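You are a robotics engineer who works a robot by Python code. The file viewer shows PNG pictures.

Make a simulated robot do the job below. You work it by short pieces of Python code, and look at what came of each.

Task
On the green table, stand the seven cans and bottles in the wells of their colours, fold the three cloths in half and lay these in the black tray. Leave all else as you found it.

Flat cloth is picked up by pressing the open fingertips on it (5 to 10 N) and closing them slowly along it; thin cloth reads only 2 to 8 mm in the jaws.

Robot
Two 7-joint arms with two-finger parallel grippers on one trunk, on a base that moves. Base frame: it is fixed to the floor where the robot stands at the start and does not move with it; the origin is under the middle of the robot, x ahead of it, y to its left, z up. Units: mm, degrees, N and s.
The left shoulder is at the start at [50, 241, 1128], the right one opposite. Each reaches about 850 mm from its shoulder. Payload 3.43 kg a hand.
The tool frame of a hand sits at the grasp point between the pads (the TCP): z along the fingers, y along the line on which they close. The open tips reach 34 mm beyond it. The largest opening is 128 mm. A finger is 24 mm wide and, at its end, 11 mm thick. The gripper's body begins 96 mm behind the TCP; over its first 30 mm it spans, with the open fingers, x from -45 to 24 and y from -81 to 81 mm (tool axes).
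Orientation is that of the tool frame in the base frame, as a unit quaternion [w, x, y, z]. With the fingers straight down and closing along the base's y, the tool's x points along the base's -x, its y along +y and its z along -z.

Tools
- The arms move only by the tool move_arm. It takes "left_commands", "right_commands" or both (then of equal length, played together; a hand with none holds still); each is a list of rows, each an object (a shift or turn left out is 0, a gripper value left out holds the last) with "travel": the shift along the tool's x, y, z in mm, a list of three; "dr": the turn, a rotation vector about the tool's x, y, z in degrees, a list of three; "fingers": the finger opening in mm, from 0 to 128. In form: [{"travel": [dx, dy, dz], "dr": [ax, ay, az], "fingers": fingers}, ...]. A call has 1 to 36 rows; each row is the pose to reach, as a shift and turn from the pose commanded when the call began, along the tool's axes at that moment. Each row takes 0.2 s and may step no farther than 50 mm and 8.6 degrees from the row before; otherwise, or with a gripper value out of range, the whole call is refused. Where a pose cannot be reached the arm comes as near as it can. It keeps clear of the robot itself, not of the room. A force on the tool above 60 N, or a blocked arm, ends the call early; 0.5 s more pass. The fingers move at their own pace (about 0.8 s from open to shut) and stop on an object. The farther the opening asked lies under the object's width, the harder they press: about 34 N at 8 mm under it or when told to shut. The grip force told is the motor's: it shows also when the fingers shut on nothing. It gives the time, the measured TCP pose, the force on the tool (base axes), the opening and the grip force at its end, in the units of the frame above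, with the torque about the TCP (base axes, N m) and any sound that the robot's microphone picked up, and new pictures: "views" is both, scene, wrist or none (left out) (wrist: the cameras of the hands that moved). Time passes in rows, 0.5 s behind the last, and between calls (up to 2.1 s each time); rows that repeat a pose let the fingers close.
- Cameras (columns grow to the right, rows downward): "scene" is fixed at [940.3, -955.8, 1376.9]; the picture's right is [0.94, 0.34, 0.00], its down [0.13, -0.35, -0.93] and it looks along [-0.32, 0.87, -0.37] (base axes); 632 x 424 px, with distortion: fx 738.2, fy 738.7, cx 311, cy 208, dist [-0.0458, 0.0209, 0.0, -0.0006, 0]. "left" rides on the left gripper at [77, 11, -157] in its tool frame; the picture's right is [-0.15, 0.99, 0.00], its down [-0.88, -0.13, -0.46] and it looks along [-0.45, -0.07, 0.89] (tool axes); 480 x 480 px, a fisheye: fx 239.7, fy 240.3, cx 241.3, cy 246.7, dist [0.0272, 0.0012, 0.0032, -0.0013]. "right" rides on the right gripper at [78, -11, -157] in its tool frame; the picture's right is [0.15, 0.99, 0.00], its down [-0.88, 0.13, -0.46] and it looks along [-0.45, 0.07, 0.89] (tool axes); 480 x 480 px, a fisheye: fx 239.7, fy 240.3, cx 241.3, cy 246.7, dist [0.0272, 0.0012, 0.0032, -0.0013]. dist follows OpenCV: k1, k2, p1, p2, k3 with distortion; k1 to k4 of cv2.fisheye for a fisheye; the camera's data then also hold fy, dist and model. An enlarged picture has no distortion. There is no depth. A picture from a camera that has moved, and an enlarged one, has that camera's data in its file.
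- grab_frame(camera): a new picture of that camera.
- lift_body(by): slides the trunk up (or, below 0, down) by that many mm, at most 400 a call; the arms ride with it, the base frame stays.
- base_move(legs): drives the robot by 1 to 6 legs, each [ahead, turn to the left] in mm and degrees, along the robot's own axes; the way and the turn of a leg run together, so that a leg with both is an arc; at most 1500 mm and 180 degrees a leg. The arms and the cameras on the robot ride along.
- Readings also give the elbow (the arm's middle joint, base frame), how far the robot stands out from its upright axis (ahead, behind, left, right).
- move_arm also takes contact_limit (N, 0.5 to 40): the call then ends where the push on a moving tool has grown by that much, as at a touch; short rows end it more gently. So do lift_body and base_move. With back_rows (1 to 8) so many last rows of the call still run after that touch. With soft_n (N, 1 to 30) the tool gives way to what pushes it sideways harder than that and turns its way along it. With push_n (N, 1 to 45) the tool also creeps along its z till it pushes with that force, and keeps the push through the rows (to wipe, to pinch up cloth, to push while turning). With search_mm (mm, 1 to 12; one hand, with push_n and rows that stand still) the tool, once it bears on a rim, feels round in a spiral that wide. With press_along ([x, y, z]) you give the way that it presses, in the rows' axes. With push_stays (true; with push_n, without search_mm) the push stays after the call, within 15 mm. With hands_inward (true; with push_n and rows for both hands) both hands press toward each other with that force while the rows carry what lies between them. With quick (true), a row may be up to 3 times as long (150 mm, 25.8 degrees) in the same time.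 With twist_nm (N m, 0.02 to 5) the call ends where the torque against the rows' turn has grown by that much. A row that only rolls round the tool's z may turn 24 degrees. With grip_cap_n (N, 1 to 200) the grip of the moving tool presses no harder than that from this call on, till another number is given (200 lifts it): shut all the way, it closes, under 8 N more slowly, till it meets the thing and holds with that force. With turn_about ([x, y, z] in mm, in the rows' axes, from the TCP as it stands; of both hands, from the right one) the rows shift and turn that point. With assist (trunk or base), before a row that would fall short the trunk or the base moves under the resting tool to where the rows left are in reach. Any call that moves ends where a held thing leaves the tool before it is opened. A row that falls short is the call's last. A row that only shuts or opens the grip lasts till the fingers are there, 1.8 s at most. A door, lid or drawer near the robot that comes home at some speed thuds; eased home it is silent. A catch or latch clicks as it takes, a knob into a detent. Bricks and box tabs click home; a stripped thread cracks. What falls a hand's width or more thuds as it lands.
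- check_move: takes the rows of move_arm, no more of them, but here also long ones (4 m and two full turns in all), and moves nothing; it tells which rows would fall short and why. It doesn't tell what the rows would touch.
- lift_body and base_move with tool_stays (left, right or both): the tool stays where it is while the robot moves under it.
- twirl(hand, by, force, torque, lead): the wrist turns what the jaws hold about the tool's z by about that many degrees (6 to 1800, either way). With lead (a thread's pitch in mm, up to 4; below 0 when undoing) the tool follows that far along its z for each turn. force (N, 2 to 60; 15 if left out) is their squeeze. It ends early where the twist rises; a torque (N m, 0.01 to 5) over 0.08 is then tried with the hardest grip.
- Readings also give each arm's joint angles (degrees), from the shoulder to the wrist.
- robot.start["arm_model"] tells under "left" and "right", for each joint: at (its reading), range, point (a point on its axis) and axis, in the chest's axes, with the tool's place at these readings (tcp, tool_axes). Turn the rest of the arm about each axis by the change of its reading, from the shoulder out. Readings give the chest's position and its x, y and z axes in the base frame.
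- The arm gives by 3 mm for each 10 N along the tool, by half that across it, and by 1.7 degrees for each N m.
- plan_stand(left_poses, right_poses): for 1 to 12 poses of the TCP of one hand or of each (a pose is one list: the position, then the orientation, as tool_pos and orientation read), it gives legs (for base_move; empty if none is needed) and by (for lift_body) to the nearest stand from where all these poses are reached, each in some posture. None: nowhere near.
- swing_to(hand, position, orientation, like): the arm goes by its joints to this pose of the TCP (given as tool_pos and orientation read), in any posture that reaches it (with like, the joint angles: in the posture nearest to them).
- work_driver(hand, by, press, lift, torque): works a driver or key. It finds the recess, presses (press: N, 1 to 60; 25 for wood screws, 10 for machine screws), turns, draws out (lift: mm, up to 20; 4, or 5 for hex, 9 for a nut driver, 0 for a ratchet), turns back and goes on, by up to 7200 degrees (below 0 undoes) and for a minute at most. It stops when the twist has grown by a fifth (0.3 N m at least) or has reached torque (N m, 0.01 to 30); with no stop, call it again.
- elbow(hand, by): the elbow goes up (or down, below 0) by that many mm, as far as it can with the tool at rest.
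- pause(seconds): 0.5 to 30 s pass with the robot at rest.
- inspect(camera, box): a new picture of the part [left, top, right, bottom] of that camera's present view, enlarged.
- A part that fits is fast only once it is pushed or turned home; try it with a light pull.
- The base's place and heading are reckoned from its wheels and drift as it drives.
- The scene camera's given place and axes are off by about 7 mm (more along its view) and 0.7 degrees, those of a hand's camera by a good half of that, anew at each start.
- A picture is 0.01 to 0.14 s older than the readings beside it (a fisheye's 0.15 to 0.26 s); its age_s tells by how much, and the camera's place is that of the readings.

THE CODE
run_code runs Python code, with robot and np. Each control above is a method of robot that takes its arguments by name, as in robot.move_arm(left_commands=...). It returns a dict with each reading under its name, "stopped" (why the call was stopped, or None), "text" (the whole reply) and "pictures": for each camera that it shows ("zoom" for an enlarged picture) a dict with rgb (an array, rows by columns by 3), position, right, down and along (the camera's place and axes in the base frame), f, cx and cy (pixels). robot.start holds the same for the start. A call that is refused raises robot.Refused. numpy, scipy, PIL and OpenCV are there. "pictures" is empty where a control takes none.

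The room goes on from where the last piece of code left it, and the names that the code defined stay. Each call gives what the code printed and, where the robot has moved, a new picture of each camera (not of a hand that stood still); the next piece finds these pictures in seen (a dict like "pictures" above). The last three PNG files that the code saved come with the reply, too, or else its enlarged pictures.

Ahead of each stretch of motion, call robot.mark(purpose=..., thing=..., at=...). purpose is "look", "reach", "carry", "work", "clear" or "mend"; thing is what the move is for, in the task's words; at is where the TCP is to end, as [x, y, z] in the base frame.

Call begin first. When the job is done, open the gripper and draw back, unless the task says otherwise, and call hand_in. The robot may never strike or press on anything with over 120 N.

Request:
begin()

```text
The code runs in /workdir/runs/start0.
time: 0.0
left_tool_pos: [340.2, 152.0, 1048.0]
left_orientation: [0.001, -0.001, 1.0, -0.002]
left_force: [0.0, 0.0, 0.0]
left_moment: [0.0, 0.0, 0.0]
left_finger_gap: 128.1
left_grasp_force: 0.1
left_joint angles: [115.6, 43.3, -87.0, 119.7, 116.6, -98.0, 78.9]
left_elbow: [265.0, 439.0, 1232.0]
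right_tool_pos: [348.3, -132.3, 996.3]
right_orientation: [0.0, 0.0, 1.0, 0.001]
right_force: [0.0, 0.0, 0.0]
right_moment: [0.0, 0.0, 0.0]
right_finger_gap: 128.1
right_grasp_force: 0.2
right_joint angles: [102.6, 39.9, -82.6, 121.3, -73.6, 97.9, -96.8]
right_elbow: [294.0, -425.0, 1185.0]
trunk travel left (down, up): [-299.0, 102.0]
robot x, y, heading: [-0.6, -1.1, -0.1]
stands out: [390.0, 280.0, 500.0, 490.0]
chest position: [-0.0, 0.0, 1128.0]
chest axes: [[1.0, 0.0, 0.0], [0.0, 1.0, 0.0], [0.0, 0.0, 1.0]]
at 0 s; pictures: scene, right, left
```

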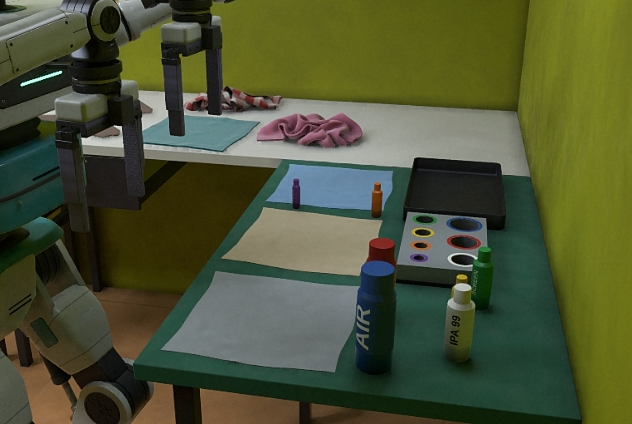

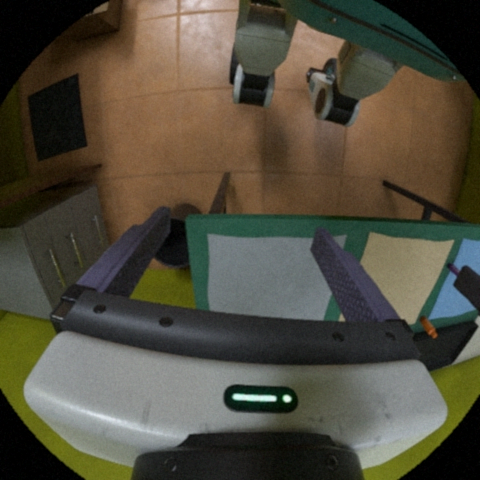

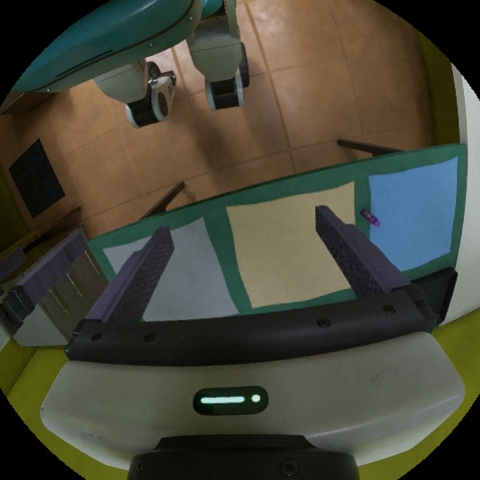

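```python
import json, cv2
from PIL import Image
print(robot.start.keys())
for k,v in robot.start['pictures'].items():
    print(k, {a:(b if a!='rgb' else b.shape) for a,b in v.items()})
print(robot.start['arm_model'])
r=robot.inspect(camera='scene', box=[330,140,530,290])
z=r['pictures']['zoom']; print({a:(b if a!='rgb' else b.shape) for a,b in z.items()})
Image.fromarray(z['rgb']).save('z1.png')
r2=robot.inspect(camera='scene', box=[330,230,530,390])
Image.fromarray(r2['pictures']['zoom']['rgb']).save('z2.png')
r3=robot.inspect(camera='scene', box=[120,150,420,400])
Image.fromarray(r3['pictures']['zoom']['rgb']).save('z3.png')
```

```text
dict_keys(['stopped', 'text', 'time', 'left_tool_pos', 'left_orientation', 'left_force', 'left_moment', 'left_finger_gap', 'left_grasp_force', 'left_joint angles', 'left_elbow', 'right_tool_pos', 'right_orientation', 'right_force', 'right_moment', 'right_finger_gap', 'right_grasp_force', 'right_joint angles', 'right_elbow', 'trunk travel left (down, up)', 'robot x, y, heading', 'stands out', 'chest position', 'chest axes', 'pictures', 'arm_model'])
scene {'position': array([ 940.3, -955.8, 1376.9]), 'right': array([0.94  , 0.3412, 0.    ]), 'down': array([ 0.127 , -0.3497, -0.9282]), 'along': array([-0.3167,  0.8725, -0.3721]), 'f': 738.2, 'cx': 311.0, 'cy': 208.0, 'fy': 738.7, 'dist': array([-0.0458,  0.0209,  0.    , -0.0006,  0.    ]), 'model': 'radial', 'age_s': 0.107, 'rgb': (424, 632, 3)}
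right {'position': array([ 270.9, -144.7, 1153.7]), 'right': array([-0.1473,  0.9891,  0.0035]), 'down': array([0.8802, 0.1295, 0.4565]), 'along': array([ 0.451 ,  0.0703, -0.8897]), 'f': 239.7, 'cx': 241.3, 'cy': 246.7, 'fy': 240.3, 'dist': array([ 0.0272,  0.0012,  0.0032, -0.0013]), 'model': 'fisheye', 'age_s': 0.195, 'rgb': (480, 480, 3)}
left {'position': array([ 262.6,  164.5, 1204.1]), 'right': array([ 1.436e-01,  9.896e-01, -4.000e-04]), 'down': array([ 0.8801, -0.1274,  0.4574]), 'along': array([ 0.4526, -0.0661, -0.8892]), 'f': 239.7, 'cx': 241.3, 'cy': 246.7, 'fy': 240.3, 'dist': array([ 0.0272,  0.0012,  0.0032, -0.0013]), 'model': 'fisheye', 'age_s': 0.202, 'rgb': (480, 480, 3)}
{'left': {'at': [115.62, 43.32, -86.99, 119.73, 116.59, -98.03, 78.92], 'range': [[-66.0, 170.0], [-23.0, 147.0], [-147.0, 147.0], [2.0, 144.0], [-164.0, 164.0], [-115.0, 115.0], [-172.0, 172.0]], 'point': [[50.0, 176.8, 0.0], [50.0, 241.2, 0.0], [111.0, 305.0, 29.3], [265.3, 439.3, 104.4], [300.9, 350.8, 126.9], [340.0, 152.7, 156.0], [340.0, 152.5, 101.0]], 'axis': [[0.0, -1.0, 0.0], [-0.4324, 0.0, 0.9017], [-0.656, -0.6861, -0.3146], [0.4644, -0.0383, -0.8848], [-0.1914, 0.9711, -0.1424], [-0.9811, -0.1934, -0.0006], [-0.0011, 0.0026, 1.0]], 'slides': [False, False, False, False, False, False, False], 'tcp': [340.2, 152.1, -80.0], 'tool_axes': [[-1.0, -0.0012, -0.0011], [-0.0012, 1.0, -0.0026], [0.0011, -0.0026, -1.0]]}, 'right': {'at': [102.57, 39.88, -82.61, 121.27, -73.58, 97.89, -96.79], 'range': [[-66.0, 170.0], [-23.0, 147.0], [-147.0, 147.0], [2.0, 144.0], [-164.0, 164.0], [-115.0, 115.0], [-172.0, 172.0]], 'point': [[50.0, -176.7, 0.0], [50.0, -241.1, 0.0], [119.7, -300.8, 15.5], [294.0, -424.7, 57.1], [324.3, -333.3, 76.0], [348.3, -132.8, 104.3], [348.3, -132.7, 49.3]],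 'axis': [[0.0, -1.0, 0.0], [0.2177, 0.0, -0.976], [0.749, -0.6411, 0.167], [-0.2963, -0.0987, 0.95], [0.1177, 0.9833, 0.1389], [-0.9929, 0.1188, 0.0003], [-0.0001, 0.0017, -1.0]], 'slides': [False, False, False, False, False, False, False], 'tcp': [348.3, -132.4, -131.7], 'tool_axes': [[-1.0, 0.0006, 0.0001], [0.0006, 1.0, 0.0017], [-0.0001, 0.0017, -1.0]]}}
{'position': array([ 940.3, -955.8, 1376.9]), 'right': array([0.94  , 0.3412, 0.    ]), 'down': array([ 0.127 , -0.3497, -0.9282]), 'along': array([-0.3167,  0.8725, -0.3721]), 'f': 2065.1, 'cx': -18.5, 'cy': 190.9, 'age_s': 0.107, 'rgb': (421, 632, 3)}
at 0 s; pictures: z1.png, z2.png, z3.png
```

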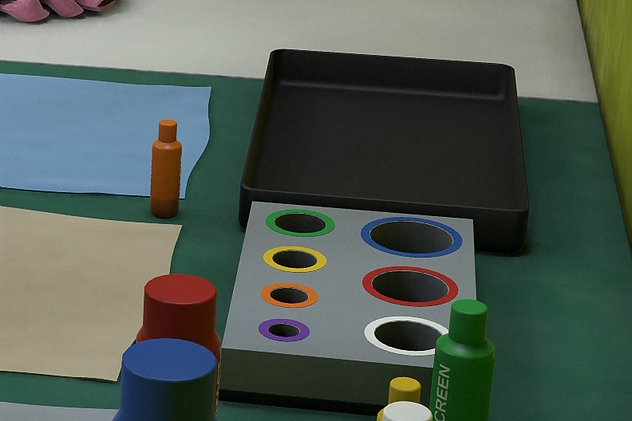

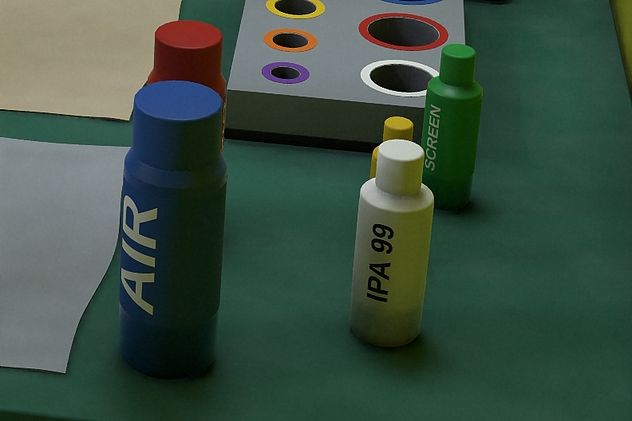

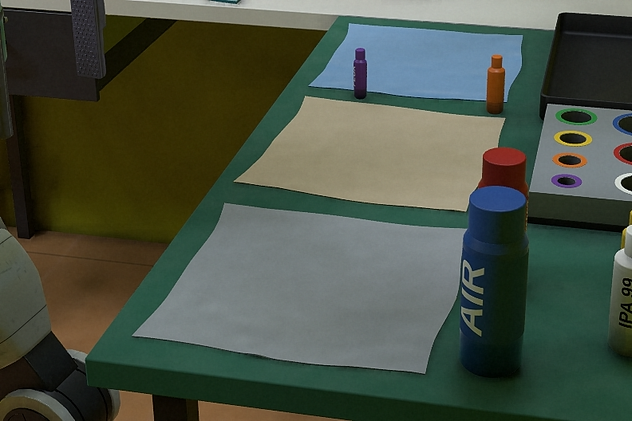

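```python
from scipy.spatial.transform import Rotation as Rot
def ray(c,u,v):
    K=np.array([[c['f'],0,c['cx']],[0,c.get('fy',c['f']),c['cy']],[0,0,1.]])
    p=np.array([[[u,v]]],float)
    m=c.get('model')
    if m=='fisheye':
        xd=(u-K[0,2])/K[0,0]; yd=(v-K[1,2])/K[1,1]; td=np.hypot(xd,yd); th=td; k=c['dist']
        for _ in range(30):
            th=td/(1+k[0]*th**2+k[1]*th**4+k[2]*th**6+k[3]*th**8)
        s=np.sin(th)/max(td,1e-9); d=np.array([xd*s,yd*s,np.cos(th)])
    elif m=='radial':
        n=cv2.undistortPoints(p,K,np.array(c['dist'],float))[0,0]; d=np.array([n[0],n[1],1])
    else:
        d=np.array([(u-K[0,2])/K[0,0],(v-K[1,2])/K[1,1],1])
    w=d[0]*np.array(c['right'])+d[1]*np.array(c['down'])+d[2]*np.array(c['along'])
    return np.array(c['position'],float), w/np.linalg.norm(w)
def proj(c,P):
    P=np.atleast_2d(np.array(P,float))-c['position']
    X=np.stack([P@c['right'],P@c['down'],P@c['along']],1)
    m=c.get('model'); fy=c.get('fy',c['f'])
    if m=='fisheye':
        r=np.hypot(X[:,0],X[:,1]); th=np.arctan2(r,X[:,2]); k=c['dist']
        td=th*(1+k[0]*th**2+k[1]*th**4+k[2]*th**6+k[3]*th**8)
        x=X[:,0]/np.maximum(r,1e-9)*td; y=X[:,1]/np.maximum(r,1e-9)*td
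    else:
        x=X[:,0]/X[:,2]; y=X[:,1]/X[:,2]
        if m=='radial':
            k=c['dist']; r2=x*x+y*y; s=1+k[0]*r2+k[1]*r2*r2+k[4]*r2**3
            x,y=x*s+2*k[2]*x*y+k[3]*(r2+2*x*x), y*s+k[2]*(r2+2*y*y)+2*k[3]*x*y
    return np.stack([x*c['f']+c['cx'],y*fy+c['cy']],1)
def onz(c,u,v,z):
    o,d=ray(c,u,v); return o+d*(z-o[2])/d[2]
def tri(*obs):
    A=np.zeros((3,3)); b=np.zeros(3); rs=[]
    for c,u,v in obs:
        o,d=ray(c,u,v); M=np.eye(3)-np.outer(d,d); A+=M; b+=M@o; rs.append((o,M))
    P=np.linalg.solve(A,b)
    return P.round(1),[round(float(np.linalg.norm(M@(P-o))),1) for o,M in rs]
def up(c,box,s,name):
    im=Image.fromarray(c['rgb']).crop(box); im=im.resize((im.width*s,im.height*s),Image.LANCZOS); im.save(name)
S0=robot.start['pictures']['scene'];L0=robot.start['pictures']['left'];R0=robot.start['pictures']['right']
up(L0,(80,130,480,340),3,'a.png'); up(R0,(170,190,480,370),4,'b.png'); up(S0,(120,140,600,424),3,'c.png')
```

```text
at 0 s; pictures: a.png, b.png, c.png
```

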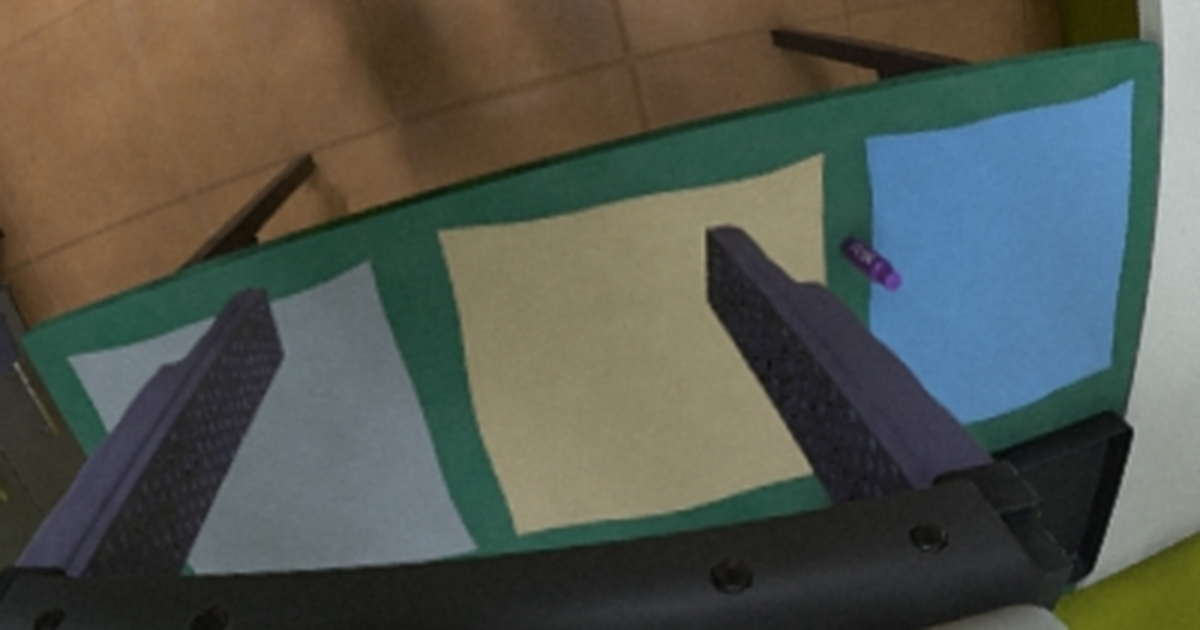

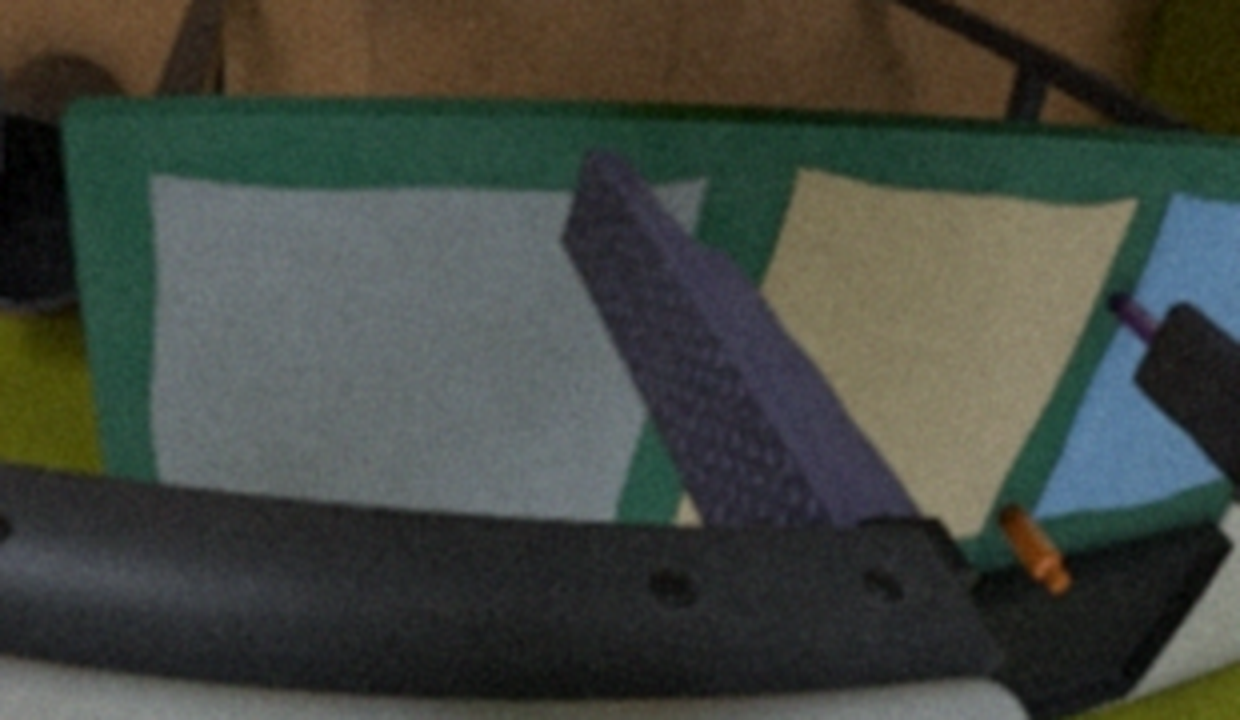

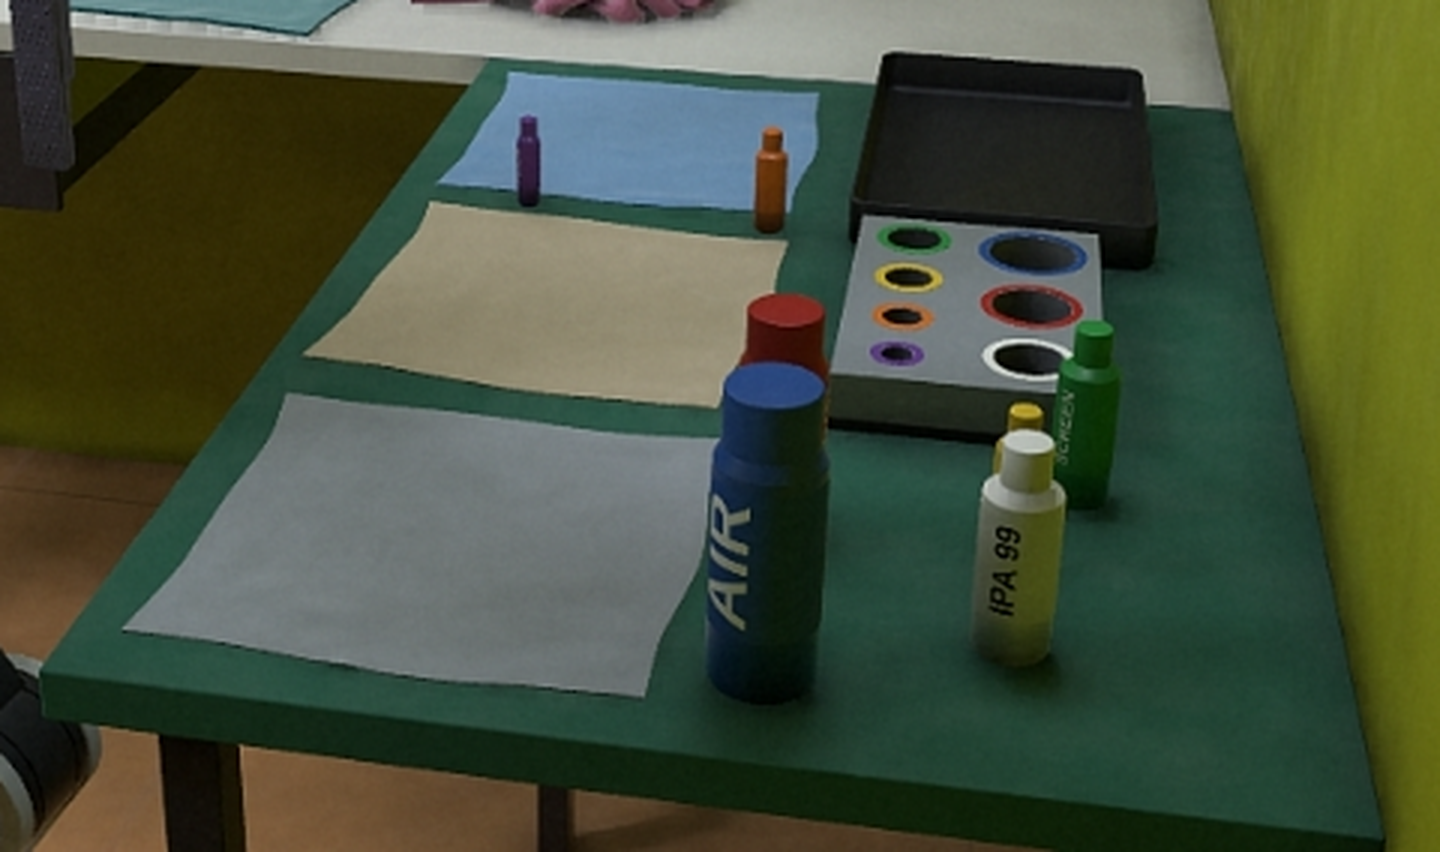

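```python
fl=lambda x,y:(L0,80+x/3-.5,130+y/3-.5)
fr=lambda x,y:(R0,170+x/4-.5,190+y/4-.5)
fs=lambda x,y:(S0,120+x/3-.5,140+y/3-.5)
pts={'grey near right':[fl(68,357),fr(151,176),fs(122,629)],
'grey near left':[fl(371,261),fr(707,178),fs(287,394)],
'tan near right':[fl(438,231),fr(799,168),fs(302,355)],
'tan near left':[fl(824,153),fr(1138,200),fs(431,202)],
'tan far right':[fl(517,534),fs(718,407)],
'tan far left':[fr(980,535),fs(788,241)],
'blue near right':[fl(866,138),fr(1171,194),fs(437,183)],
'blue near left':[fl(1134,79),fs(509,72)],
'blue far left':[fl(1111,366),fs(819,93)],
'table corner':[fl(22,335),fr(63,110),fs(41,672)],
'purple top':[fl(893,281),fs(528,118)],
'orange top':[fr(1059,585),fs(772,131)],
}
for k,o in pts.items():
    print(k,tri(*o), tri(*o[:2]) if len(o)==3 else '')
```

```text
grey near right (array([ 432.6, -173.2,  792.6]), [6.8, 5.3, 7.2]) (array([ 441.3, -176.5,  779.4]), [2.5, 2.5])
grey near left (array([397.9,  67.1, 796.5]), [7.3, 7.3, 6.3]) (array([406.5,  70.3, 778.3]), [1.1, 1.1])
tan near right (array([385.1, 111.2, 798.8]), [7.0, 8.0, 6.1]) (array([393.1, 115.9, 779.7]), [1.2, 1.2])
tan near left (array([363.6, 348. , 803.8]), [5.2, 9.4, 5.5]) (array([370.3, 364.8, 780.3]), [0.5, 0.5])
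tan far right (array([628.8, 136.9, 796.4]), [2.8, 2.8]) 
tan far left (array([609. , 367.4, 802.2]), [5.4, 5.4]) 
blue near right (array([355.5, 375.8, 805.7]), [5.1, 10.3, 6.2]) (array([362.1, 395.8, 779.5]), [0.1, 0.1])
blue near left (array([318.1, 602. , 818.2]), [1.5, 1.5]) 
blue far left (array([557.3, 651.2, 808.5]), [6.1, 6.1]) 
table corner (array([ 411.3, -212.3,  787.1]), [7.0, 5.0, 6.9]) (array([ 419.8, -217.9,  771.7]), [2.0, 2.0])
purple top (array([423.7, 370.2, 869.5]), [1.9, 1.9]) 
orange top (array([591.4, 381.7, 870.5]), [7.6, 7.6])
at 0 s; pictures: none, as the robot has not moved
```

```python
def zoom(cam,box,name=None,s=1):
    z=robot.inspect(camera=cam,box=[int(b) for b in box])['pictures']['zoom']
    if name:
        im=Image.fromarray(z['rgb'])
        if s!=1: im=im.resize((im.width*s,im.height*s),Image.LANCZOS)
        im.save(name)
    return z
ZA=zoom('scene',[40,130,190,240],'a.png',2)
ZB=zoom('scene',[140,50,260,150],'b.png',2)
print(ZA['rgb'].shape,ZB['rgb'].shape)
def qR(q): return Rot.from_quat([q[1],q[2],q[3],q[0]]).as_matrix()
for h,Z in (('right',ZA),('left',ZB)):
    p=np.array(robot.start[h+'_tool_pos']);R=qR(robot.start[h+'_orientation'])
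    for x in(-12,12):
        for y in (-75,-64,64,75):
            print(h,x,y,(proj(Z,p+R@[x,y,34])*2).round())
```

```text
(421, 632, 3) (421, 632, 3)
right -12 -75 [[487. 878.]]
right -12 -64 [[524. 854.]]
right -12 64 [[906. 601.]]
right -12 75 [[935. 581.]]
right 12 -75 [[372. 859.]]
right 12 -64 [[410. 835.]]
right 12 64 [[801. 585.]]
right 12 75 [[831. 566.]]
left -12 -75 [[551. 826.]]
left -12 -64 [[578. 811.]]
left -12 64 [[860. 650.]]
left -12 75 [[882. 637.]]
left 12 -75 [[444. 814.]]
left 12 -64 [[471. 799.]]
left 12 64 [[761. 640.]]
left 12 75 [[783. 627.]]
at 0 s; pictures: a.png, b.png
```

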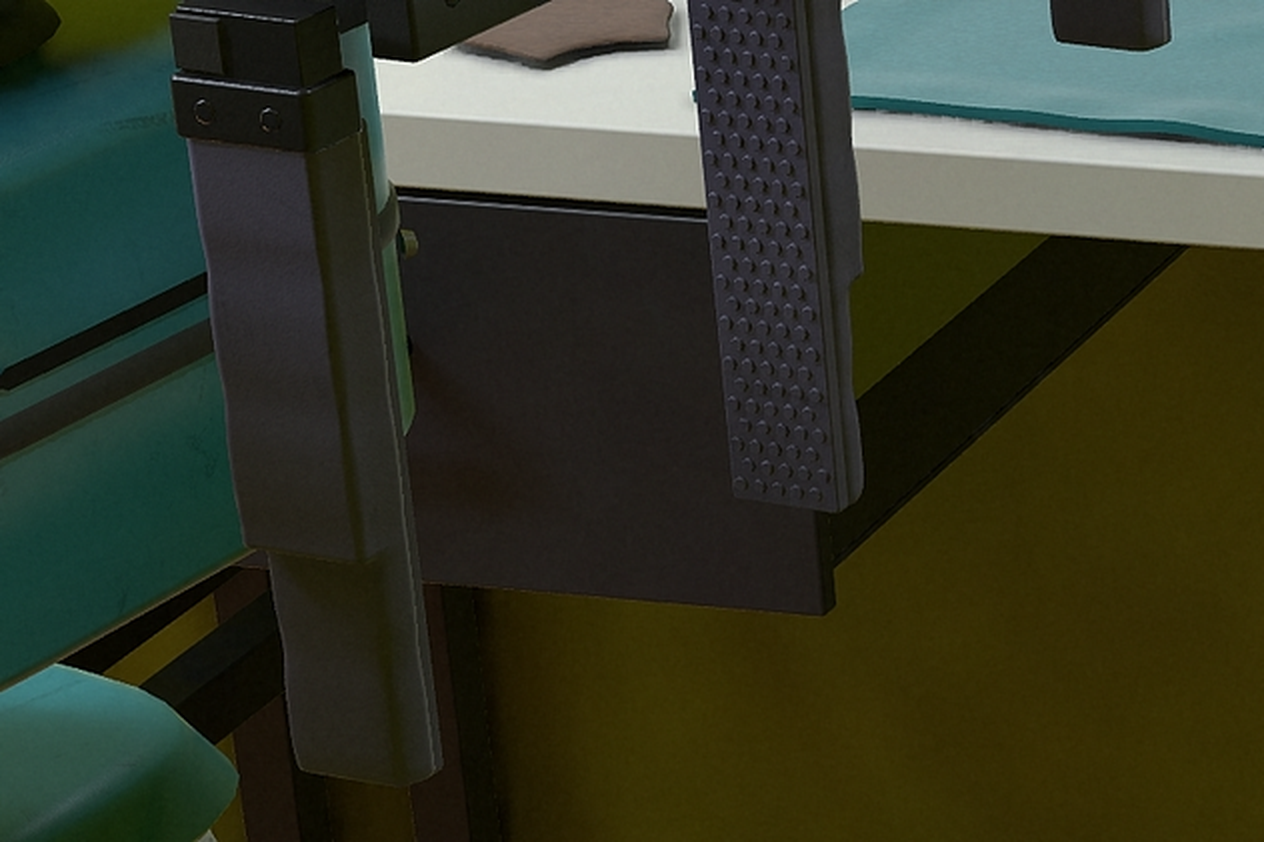

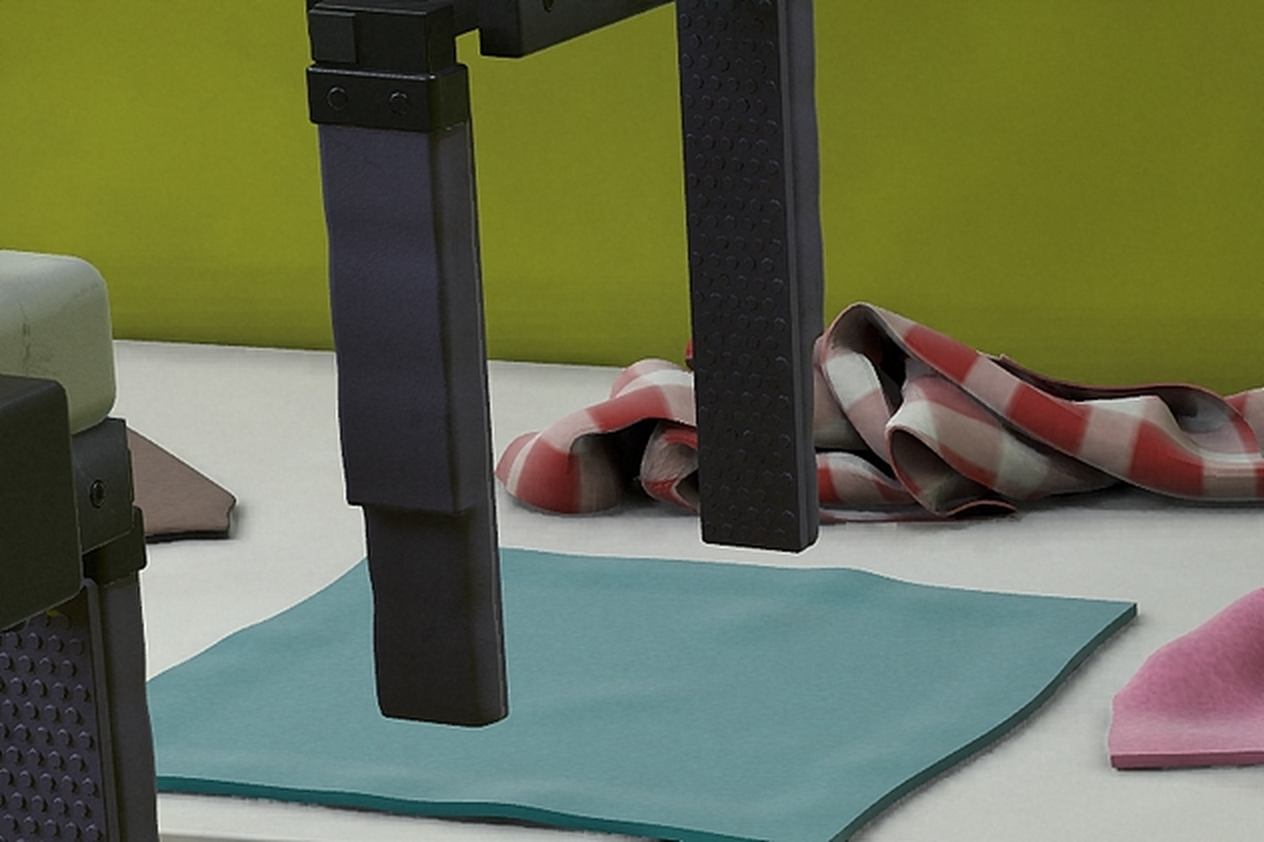

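```python
from PIL import ImageDraw
def patch(cam,c,u,v,half,size=300):
    W=c['rgb'].shape[1];H=c['rgb'].shape[0]
    hw=half*W/H
    z=robot.inspect(camera=cam,box=[int(max(0,u-hw)),int(max(0,v-half)),int(min(W,u+hw)),int(min(H,v+half))])['pictures']['zoom']
    return z
def tile(z,P,half=60,s=2):
    u,v=P; u=int(round(u)); v=int(round(v))
    im=Image.fromarray(z['rgb']).crop((u-half,v-half,u+half,v+half)).resize((2*half*s,2*half*s),Image.BICUBIC)
    return im,(u-half,v-half)
def pz(z,o,d): return proj(z,o+d*500)[0]
names={id(S0):'scene',id(L0):'left',id(R0):'right'}
tiles=[]
for k,ob in pts.items():
    if k=='table corner': continue
    for c,u,v in ob:
        z=patch(names[id(c)],c,u,v,36 if c is S0 else 40)
        p=pz(z,*ray(c,u,v))
        im,org=tile(z,p,50,2)
        tiles.append(dict(k=k,cam=names[id(c)],z=z,org=org,im=im,p=p))
print(len(tiles))
M=Image.new('RGB',(7*200,4*200))
for i,t in enumerate(tiles):
    im=t['im'].copy(); d=ImageDraw.Draw(im); d.text((3,3),f"{i} {t['k']} {t['cam']}",fill='white')
    x=(t['p'][0]-t['org'][0]+.5)*2; y=(t['p'][1]-t['org'][1]+.5)*2
    d.ellipse([x-2,y-2,x+2,y+2],outline='red')
    M.paste(im,((i%7)*200,(i//7)*200))
M.save('a.png')
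print({a:(b if a!='rgb' else b.shape) for a,b in tiles[0]['z'].items()})
```

```text
27
{'position': array([ 262.6,  164.5, 1204.1]), 'right': array([ 1.436e-01,  9.896e-01, -4.000e-04]), 'down': array([ 0.8801, -0.1274,  0.4574]), 'along': array([ 0.4526, -0.0661, -0.8892]), 'f': 999.1, 'cx': 916.7, 'cy': 233.0, 'age_s': 0.202, 'rgb': (480, 480, 3)}
at 0 s; pictures: a.png
```

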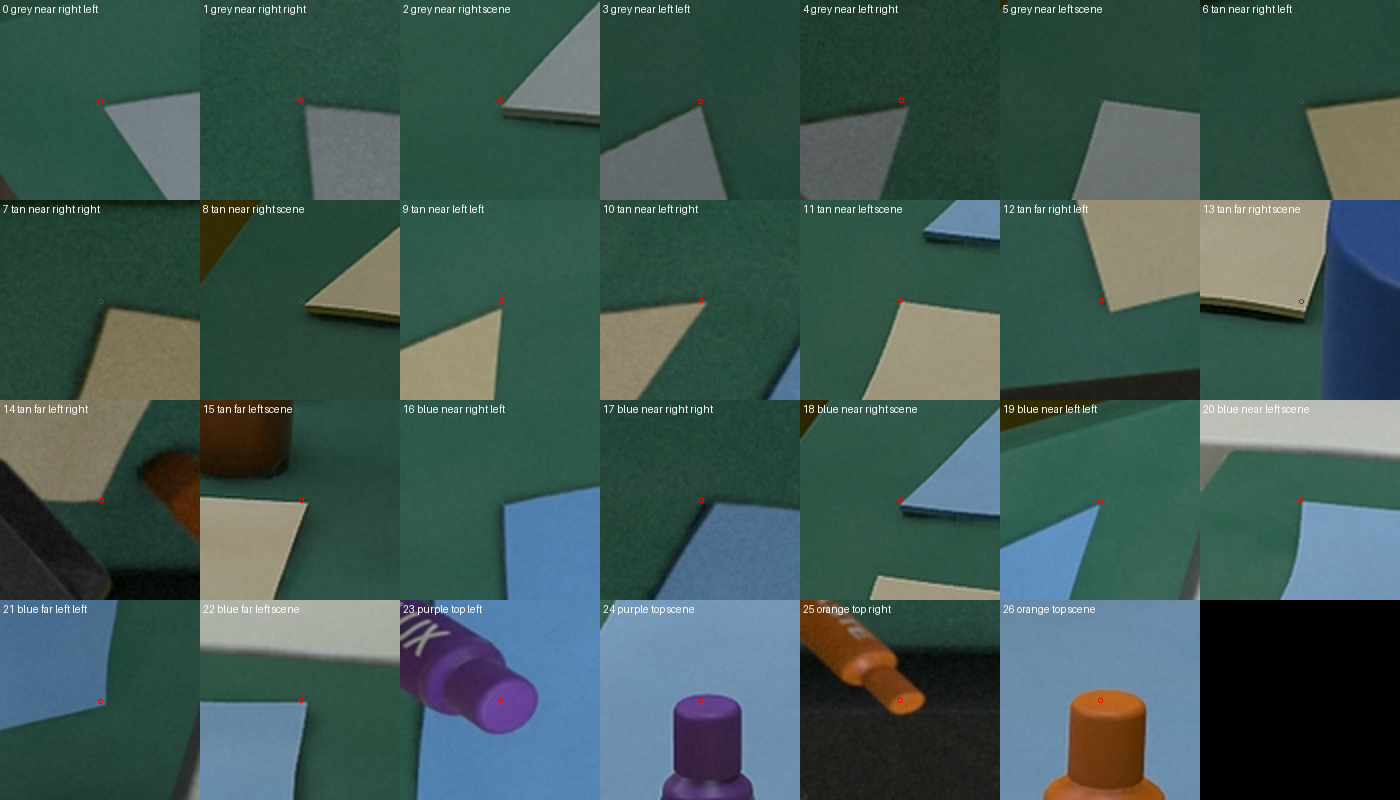

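```python
clicks=[(103,106),(305,106),(501,107),(701,106),(909,107),(1102,100),(1306,109),(108,308),(305,305),(502,309),(707,302),(901,302),(1111,312),(1305,311),(101,500),(307,503),(503,506),(714,503),(901,505),(1101,505),(1303,502),(105,705),(307,702),(507,706),(707,702),(905,702),(1107,699)]
OBS=[]
for i,(t,(x,y)) in enumerate(zip(tiles,clicks)):
    u=t['org'][0]+(x-(i%7)*200)/2-.5; v=t['org'][1]+(y-(i//7)*200)/2-.5
    OBS.append((t['k'],t['cam'],t['z'],u,v))
FT=[]
M=Image.new('RGB',(1400,700))
for j,(h,c) in enumerate((('left',L0),('right',R0))):
    p=np.array(robot.start[h+'_tool_pos']);R=qR(robot.start[h+'_orientation'])
    for i,y in enumerate((-64,64)):
        u,v=proj(c,p+R@[0,y,34])[0]
        z=patch(h,c,u,v,40)
        pc=proj(z,p+R@[0,y,34])[0]
        im,org=tile(z,pc,87,4 if False else 2)
        im=im.copy();d=ImageDraw.Draw(im)
        for x in (-12,12):
            for yy in (y,y*75/64):
                a=(proj(z,p+R@[x,yy,34])[0]-org+.5)*2
                d.ellipse([a[0]-2,a[1]-2,a[0]+2,a[1]+2],outline='red')
        M.paste(im.point(lambda v:min(255,v*2)),((j*2+i)*350,0)); FT.append((h,y,z,org))
M.crop((0,0,1400,350)).save('a.png')
```

```text
at 0 s; pictures: a.png
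```

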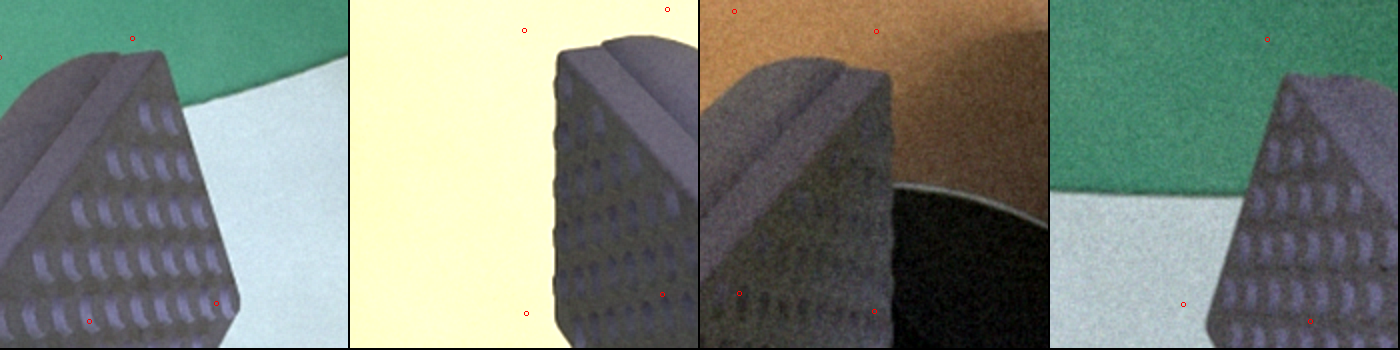

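```python
from scipy.optimize import least_squares
CAL={'scene':np.zeros(6),'left':np.zeros(6),'right':np.zeros(6)}
def corr(c,cam,x=None):
    x=CAL[cam] if x is None else x
    B=np.stack([c['right'],c['down'],c['along']],1).astype(float)
    U,_,Vt=np.linalg.svd(B);B=U@Vt
    B2=B@Rot.from_rotvec(np.radians(x[3:])).as_matrix()
    d=dict(c); d['position']=np.array(c['position'])+B@x[:3]; d['right'],d['down'],d['along']=B2.T
    return d
KNOWN=[]
def tp(h,v): return np.array(robot.start[h+'_tool_pos'])+qR(robot.start[h+'_orientation'])@np.array(v,float)
for v,(x,y) in [((12,64,34),(734,497)),((-12,64,34),(840,512)),((12,-75,34),(298,769)),((-12,-75,34),(408,786)),((-12,-64,34),(441,767))]:
    KNOWN.append(('scene',ZA,x/2-.5,y/2-.5,tp('right',v),1.5))
for v,(x,y) in [((12,64,34),(702,543)),((-12,64,34),(802,553)),((12,-75,34),(380,716)),((-12,-75,34),(484,727)),((-12,-64,34),(508,715))]:
    KNOWN.append(('scene',ZB,x/2-.5,y/2-.5,tp('left',v),1.5))
for i,x_,(x,y) in [(0,12,(164,51)),(0,-12,(241,305)),(1,12,(557,51)),(1,-12,(554,320)),(2,12,(890,73)),(3,12,(1283,74)),(3,-12,(1206,328))]:
    h,yy,z,org=FT[i]
    KNOWN.append((h,z,org[0]+(x-350*i)/2-.5,org[1]+y/2-.5,tp(h,(x_,yy,34)),0.7))
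def perp(c,u,v,P):
    o,d=ray(c,u,v); e=P-o; return e-d*(e@d)
def solveBA(OBS,KNOWN,flat,extra=None,verbose=True):
    keys=sorted(set(o[0] for o in OBS))
    P0=[tri(*[(corr(z,cam),u,v) for k,cam,z,u,v in OBS if k==kk])[0] for kk in keys]
    cams=['scene','left','right']
    sig={'scene':np.array([5,5,9,.5,.5,.5]),'left':np.array([2.5,2.5,3,.3,.3,.3]),'right':np.array([2.5,2.5,3,.3,.3,.3])}
    def res(x):
        C={c:x[6*i:6*i+6] for i,c in enumerate(cams)}; zt=x[18]; P=dict(zip(keys,x[19:].reshape(-1,3)))
        r=[C[c]/sig[c] for c in cams]
        for k,cam,z,u,v in OBS: r.append(perp(corr(z,cam,C[cam]),u,v,P[k])/0.8)
        for cam,z,u,v,X,s in KNOWN: r.append(perp(corr(z,cam,C[cam]),u,v,X)/s)
        r.append(np.array([(P[k][2]-zt)/0.4 for k in keys if flat(k)]))
        if extra: r.append(np.array(extra(P,zt)))
        return np.concatenate(r)
    s=least_squares(res,np.concatenate([CAL[c] for c in cams]+[[780]]+P0),loss='soft_l1',f_scale=2)
    x=s.x; cov=np.linalg.inv(s.jac.T@s.jac); sd=np.sqrt(np.diag(cov))
    for i,c in enumerate(cams): CAL[c]=x[6*i:6*i+6].copy(); print(c,CAL[c].round(2),sd[6*i:6*i+6].round(2))
    P=dict(zip(keys,x[19:].reshape(-1,3)))
    print('zt',x[18],sd[18],'cost',s.cost)
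    if verbose:
        for j,k in enumerate(keys): print(k,P[k].round(1),sd[19+3*j:22+3*j].round(1),[round(float(np.linalg.norm(perp(corr(z,cam),u,v,P[k]))),1) for kk,cam,z,u,v in OBS if kk==k])
        print([round(float(np.linalg.norm(perp(corr(z,cam),u,v,X))),1) for cam,z,u,v,X,s in KNOWN])
    return P,x[18]
PT,ZT=solveBA(OBS,KNOWN,lambda k:'top' not in k)
```

```text
scene [ 3.45  3.68 11.99 -0.68  0.36 -0.14] [3.24 2.28 4.29 0.1  0.13 0.13]
left [-2.15 -1.45 -0.66 -0.22 -0.01 -0.26] [0.72 0.79 0.89 0.17 0.15 0.12]
right [-0.95 -2.44 -0.05  0.07 -0.12  0.17] [0.68 0.81 1.14 0.18 0.15 0.13]
zt 780.9060394259095 1.0153095254328826 cost 9.53732623533192
blue far left [570.1 676.1 780.9] [1.7 3.1 1.1] [0.1, 0.1]
blue near left [320.9 638.6 780.9] [1.6 3.  1.1] [0.2, 0.3]
blue near right [361.2 392.9 781. ] [1.1 1.6 1.1] [0.3, 0.2, 0.4]
grey near left [405.4  68.  780.9] [0.8 0.8 1. ] [0.2, 0.1, 0.2]
grey near right [ 440.9 -178.1  780.8] [1. 1. 1.] [0.1, 0.2, 0.4]
orange top [602.6 399.2 850.8] [1.4 2.4 1.4] [0.6, 0.6]
purple top [434.5 384.  843.4] [1.1 1.6 1.2] [0.4, 0.4]
tan far left [620.9 382.6 780.8] [1.5 2.1 1.1] [0.3, 0.5]
tan far right [643.9 134.6 780.9] [1.5 1.3 1.1] [0.2, 0.2]
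tan near left [369.9 361.9 780.9] [1.1 1.5 1.1] [0.1, 0.1, 0.2]
tan near right [392.8 114.  781. ] [0.8 0.9 1. ] [0.1, 0.2, 0.4]
[0.2, 0.3, 0.8, 1.0, 1.2, 0.7, 0.6, 0.8, 0.3, 1.2, 0.5, 0.4, 0.7, 0.5, 0.4, 0.2, 0.7]
at 0 s; pictures: none, as the robot has not moved
```

```python
Z1=corr(zoom('scene',[390,205,510,285],'a.png',2),'scene')
Z2=corr(zoom('scene',[395,150,515,230],'b.png',2),'scene')
Z3=corr(zoom('scene',[320,230,530,380],'c.png',2),'scene')
```

```text
at 0 s; pictures: a.png, b.png, c.png
```

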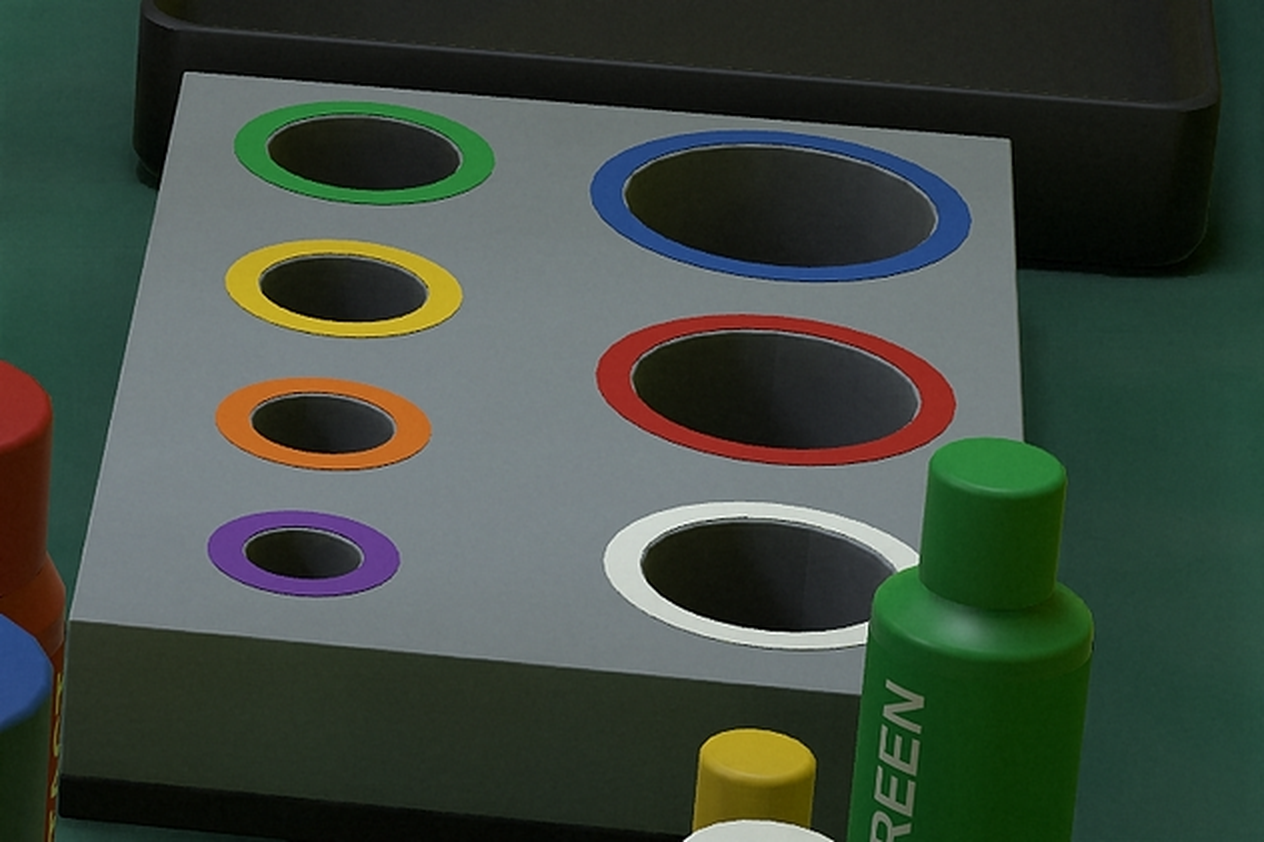

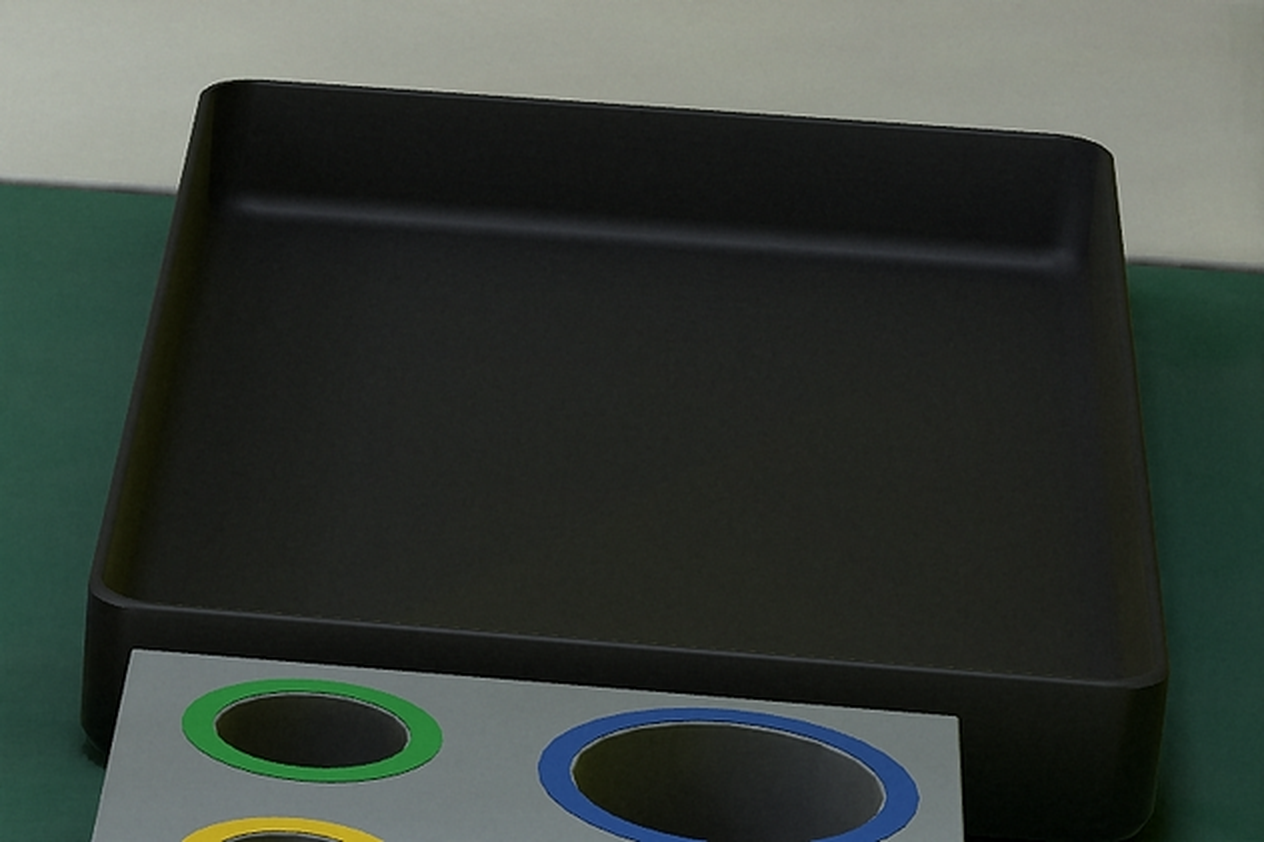

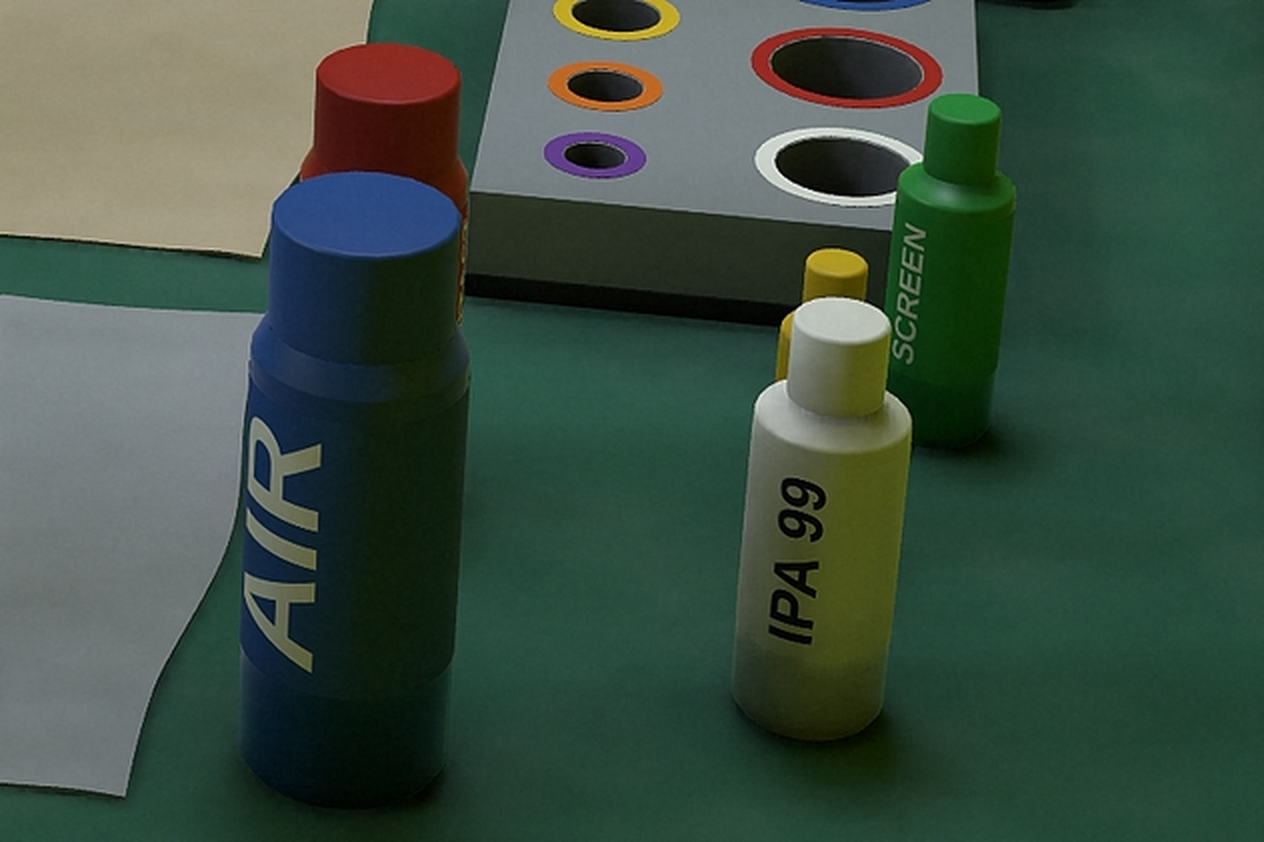

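```python
TZ=779.0
def o2(Z,x,y,z): return onz(Z,x/2-.5,y/2-.5,z)
def vert(Z,x,y,P):
    o,d=ray(Z,x/2-.5,y/2-.5); t=((P[:2]-o[:2])@d[:2])/(d[:2]@d[:2]); return o+t*d
b=o2(Z1,59,817,TZ); t=vert(Z1,71,621,b); print('rack corner',b,t)
RZ=t[2]
for n,(x,y) in dict(nl=(185,72),fl=(1010,139),edge=(860,694)).items(): print(n,o2(Z1,x,y,RZ).round(1))
W={'green':((268,148),(461,158)),'yellow':((260,284),(428,294)),'orange':((251,419),(395,429)),'purple':((246,550),(362,558)),'blue':((625,194),(936,217)),'red':((633,379),(919,401)),'white':((643,566),(899,586))}
WELL={}
for k,(a,b) in W.items():
    A=o2(Z1,*a,RZ);B=o2(Z1,*b,RZ); WELL[k]=(A+B)/2; print(k,WELL[k].round(1),np.linalg.norm(A-B).round(1))
# bottles: bottom-front, left, right widths, top centre
for k,(bf,l,r,tc) in dict(blue=((342,808),(239,745),(445,755),(367,213)),white=((808,741),(732,695),(884,702),(841,321)),green=((936,450),(878,415),(992,420),(964,108))).items():
    F=o2(Z3,*bf,TZ);A=o2(Z3,*l,TZ);B=o2(Z3,*r,TZ); d=np.linalg.norm(A-B)
    dirn=(F-Z3['position'])[:2];dirn/=np.linalg.norm(dirn)
    C=F.copy();C[:2]+=dirn*(d/2-2)
    print(k,C.round(1),d.round(1),((A+B)/2).round(1),vert(Z3,*tc,C).round(1))
for h in(880,900,920,940): print(h,'red',o2(Z3,388,73,h).round(),np.linalg.norm(o2(Z3,317,70,h)-o2(Z3,461,76,h)).round(1))
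for h in(850,865,880,895): print(h,'yellow',o2(Z3,836,263,h).round(),np.linalg.norm(o2(Z3,805,262,h)-o2(Z3,868,264,h)).round(1))
b=o2(Z2,84,750,TZ); t=vert(Z2,90,590,b); print('tray',b,t)
for p in [(85,602),(1168,692),(1112,137),(205,77)]: print(o2(Z2,*p,t[2]).round())
print('grey far right',o2(Z3,126,796,781),'tan',o2(Z3,261,256,781))
for p in [(41,672),(1383,838),(1231,110),(490,58)]: print('table',onz(corr(S0,'scene'),*fs(*p)[1:],TZ).round())
print('blue far right',onz(corr(S0,'scene'),*fs(790,211)[1:],781).round())
print('grey far left ~',onz(corr(L0,'left'),*fl(480,549)[1:],781).round(),onz(corr(S0,'scene'),*fs(718,438)[1:],781).round())
```

```text
rack corner [707.40777316 135.85718172 779.        ] [707.59916577 135.89835389 814.14938762]
nl [674.5 363.2 814.1]
fl [822.6 384.4 814.1]
edge [829.  153.8 814.1]
green [713.4 337.3 814.1] 34.6
yellow [722.2 277.  814.1] 28.9
orange [730.1 221.7 814.1] 23.9
purple [737.3 172.3 814.1] 18.6
blue [787.9 339.7 814.1] 54.5
red [799.2 261.4 814.1] 47.5
white [809.5 190.4 814.1] 40.4
blue [ 735.6 -106.4  779. ] 50.9 [ 734.7 -105.6  779. ] [ 735.3 -106.4  928.6]
white [840.9 -45.1 779. ] 38.1 [839.7 -43.3 779. ] [839.3 -45.3 888.2]
green [852.1 106.6 779. ] 32.0 [850.5 110.9 779. ] [849.9 106.4 878.6]
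880 red [696.  71. 880.] 40.0
900 red [706.  29. 900.] 38.3
920 red [716. -12. 920.] 36.7
940 red [726. -54. 940.] 35.1
850 yellow [825.  58. 850.] 16.8
865 yellow [828.  29. 865.] 16.3
880 yellow [832.   0. 880.] 15.8
895 yellow [835. -29. 895.] 15.3
tray [659.94232631 394.18858717 779.        ] [659.36412422 394.0673569  812.07361635]
[660. 388. 812.]
[857. 415. 812.]
[812. 732. 812.]
[614. 703. 812.]
grey far right [ 691.31238558 -145.10569203  781.        ] tan [643.63573532 135.63342521 781.        ]
table [ 422. -219.  779.]
table [1010. -133.  779.]
table [880. 758. 779.]
table [291. 671. 779.]
blue far right [608. 433. 781.]
grey far left ~ [652. 102. 781.] [653. 102. 781.]
at 0 s; pictures: none, as the robot has not moved
```

```python
Z4=corr(zoom('scene',[0,110,320,424],'a.png',2),'scene')
up(L0,(0,0,480,260),3,'b.png'); up(R0,(0,0,480,260),3,'c.png')
Lc=corr(L0,'left');Rc=corr(R0,'right');Sc=corr(S0,'scene')
```

```text
at 0 s; pictures: a.png, b.png, c.png
```

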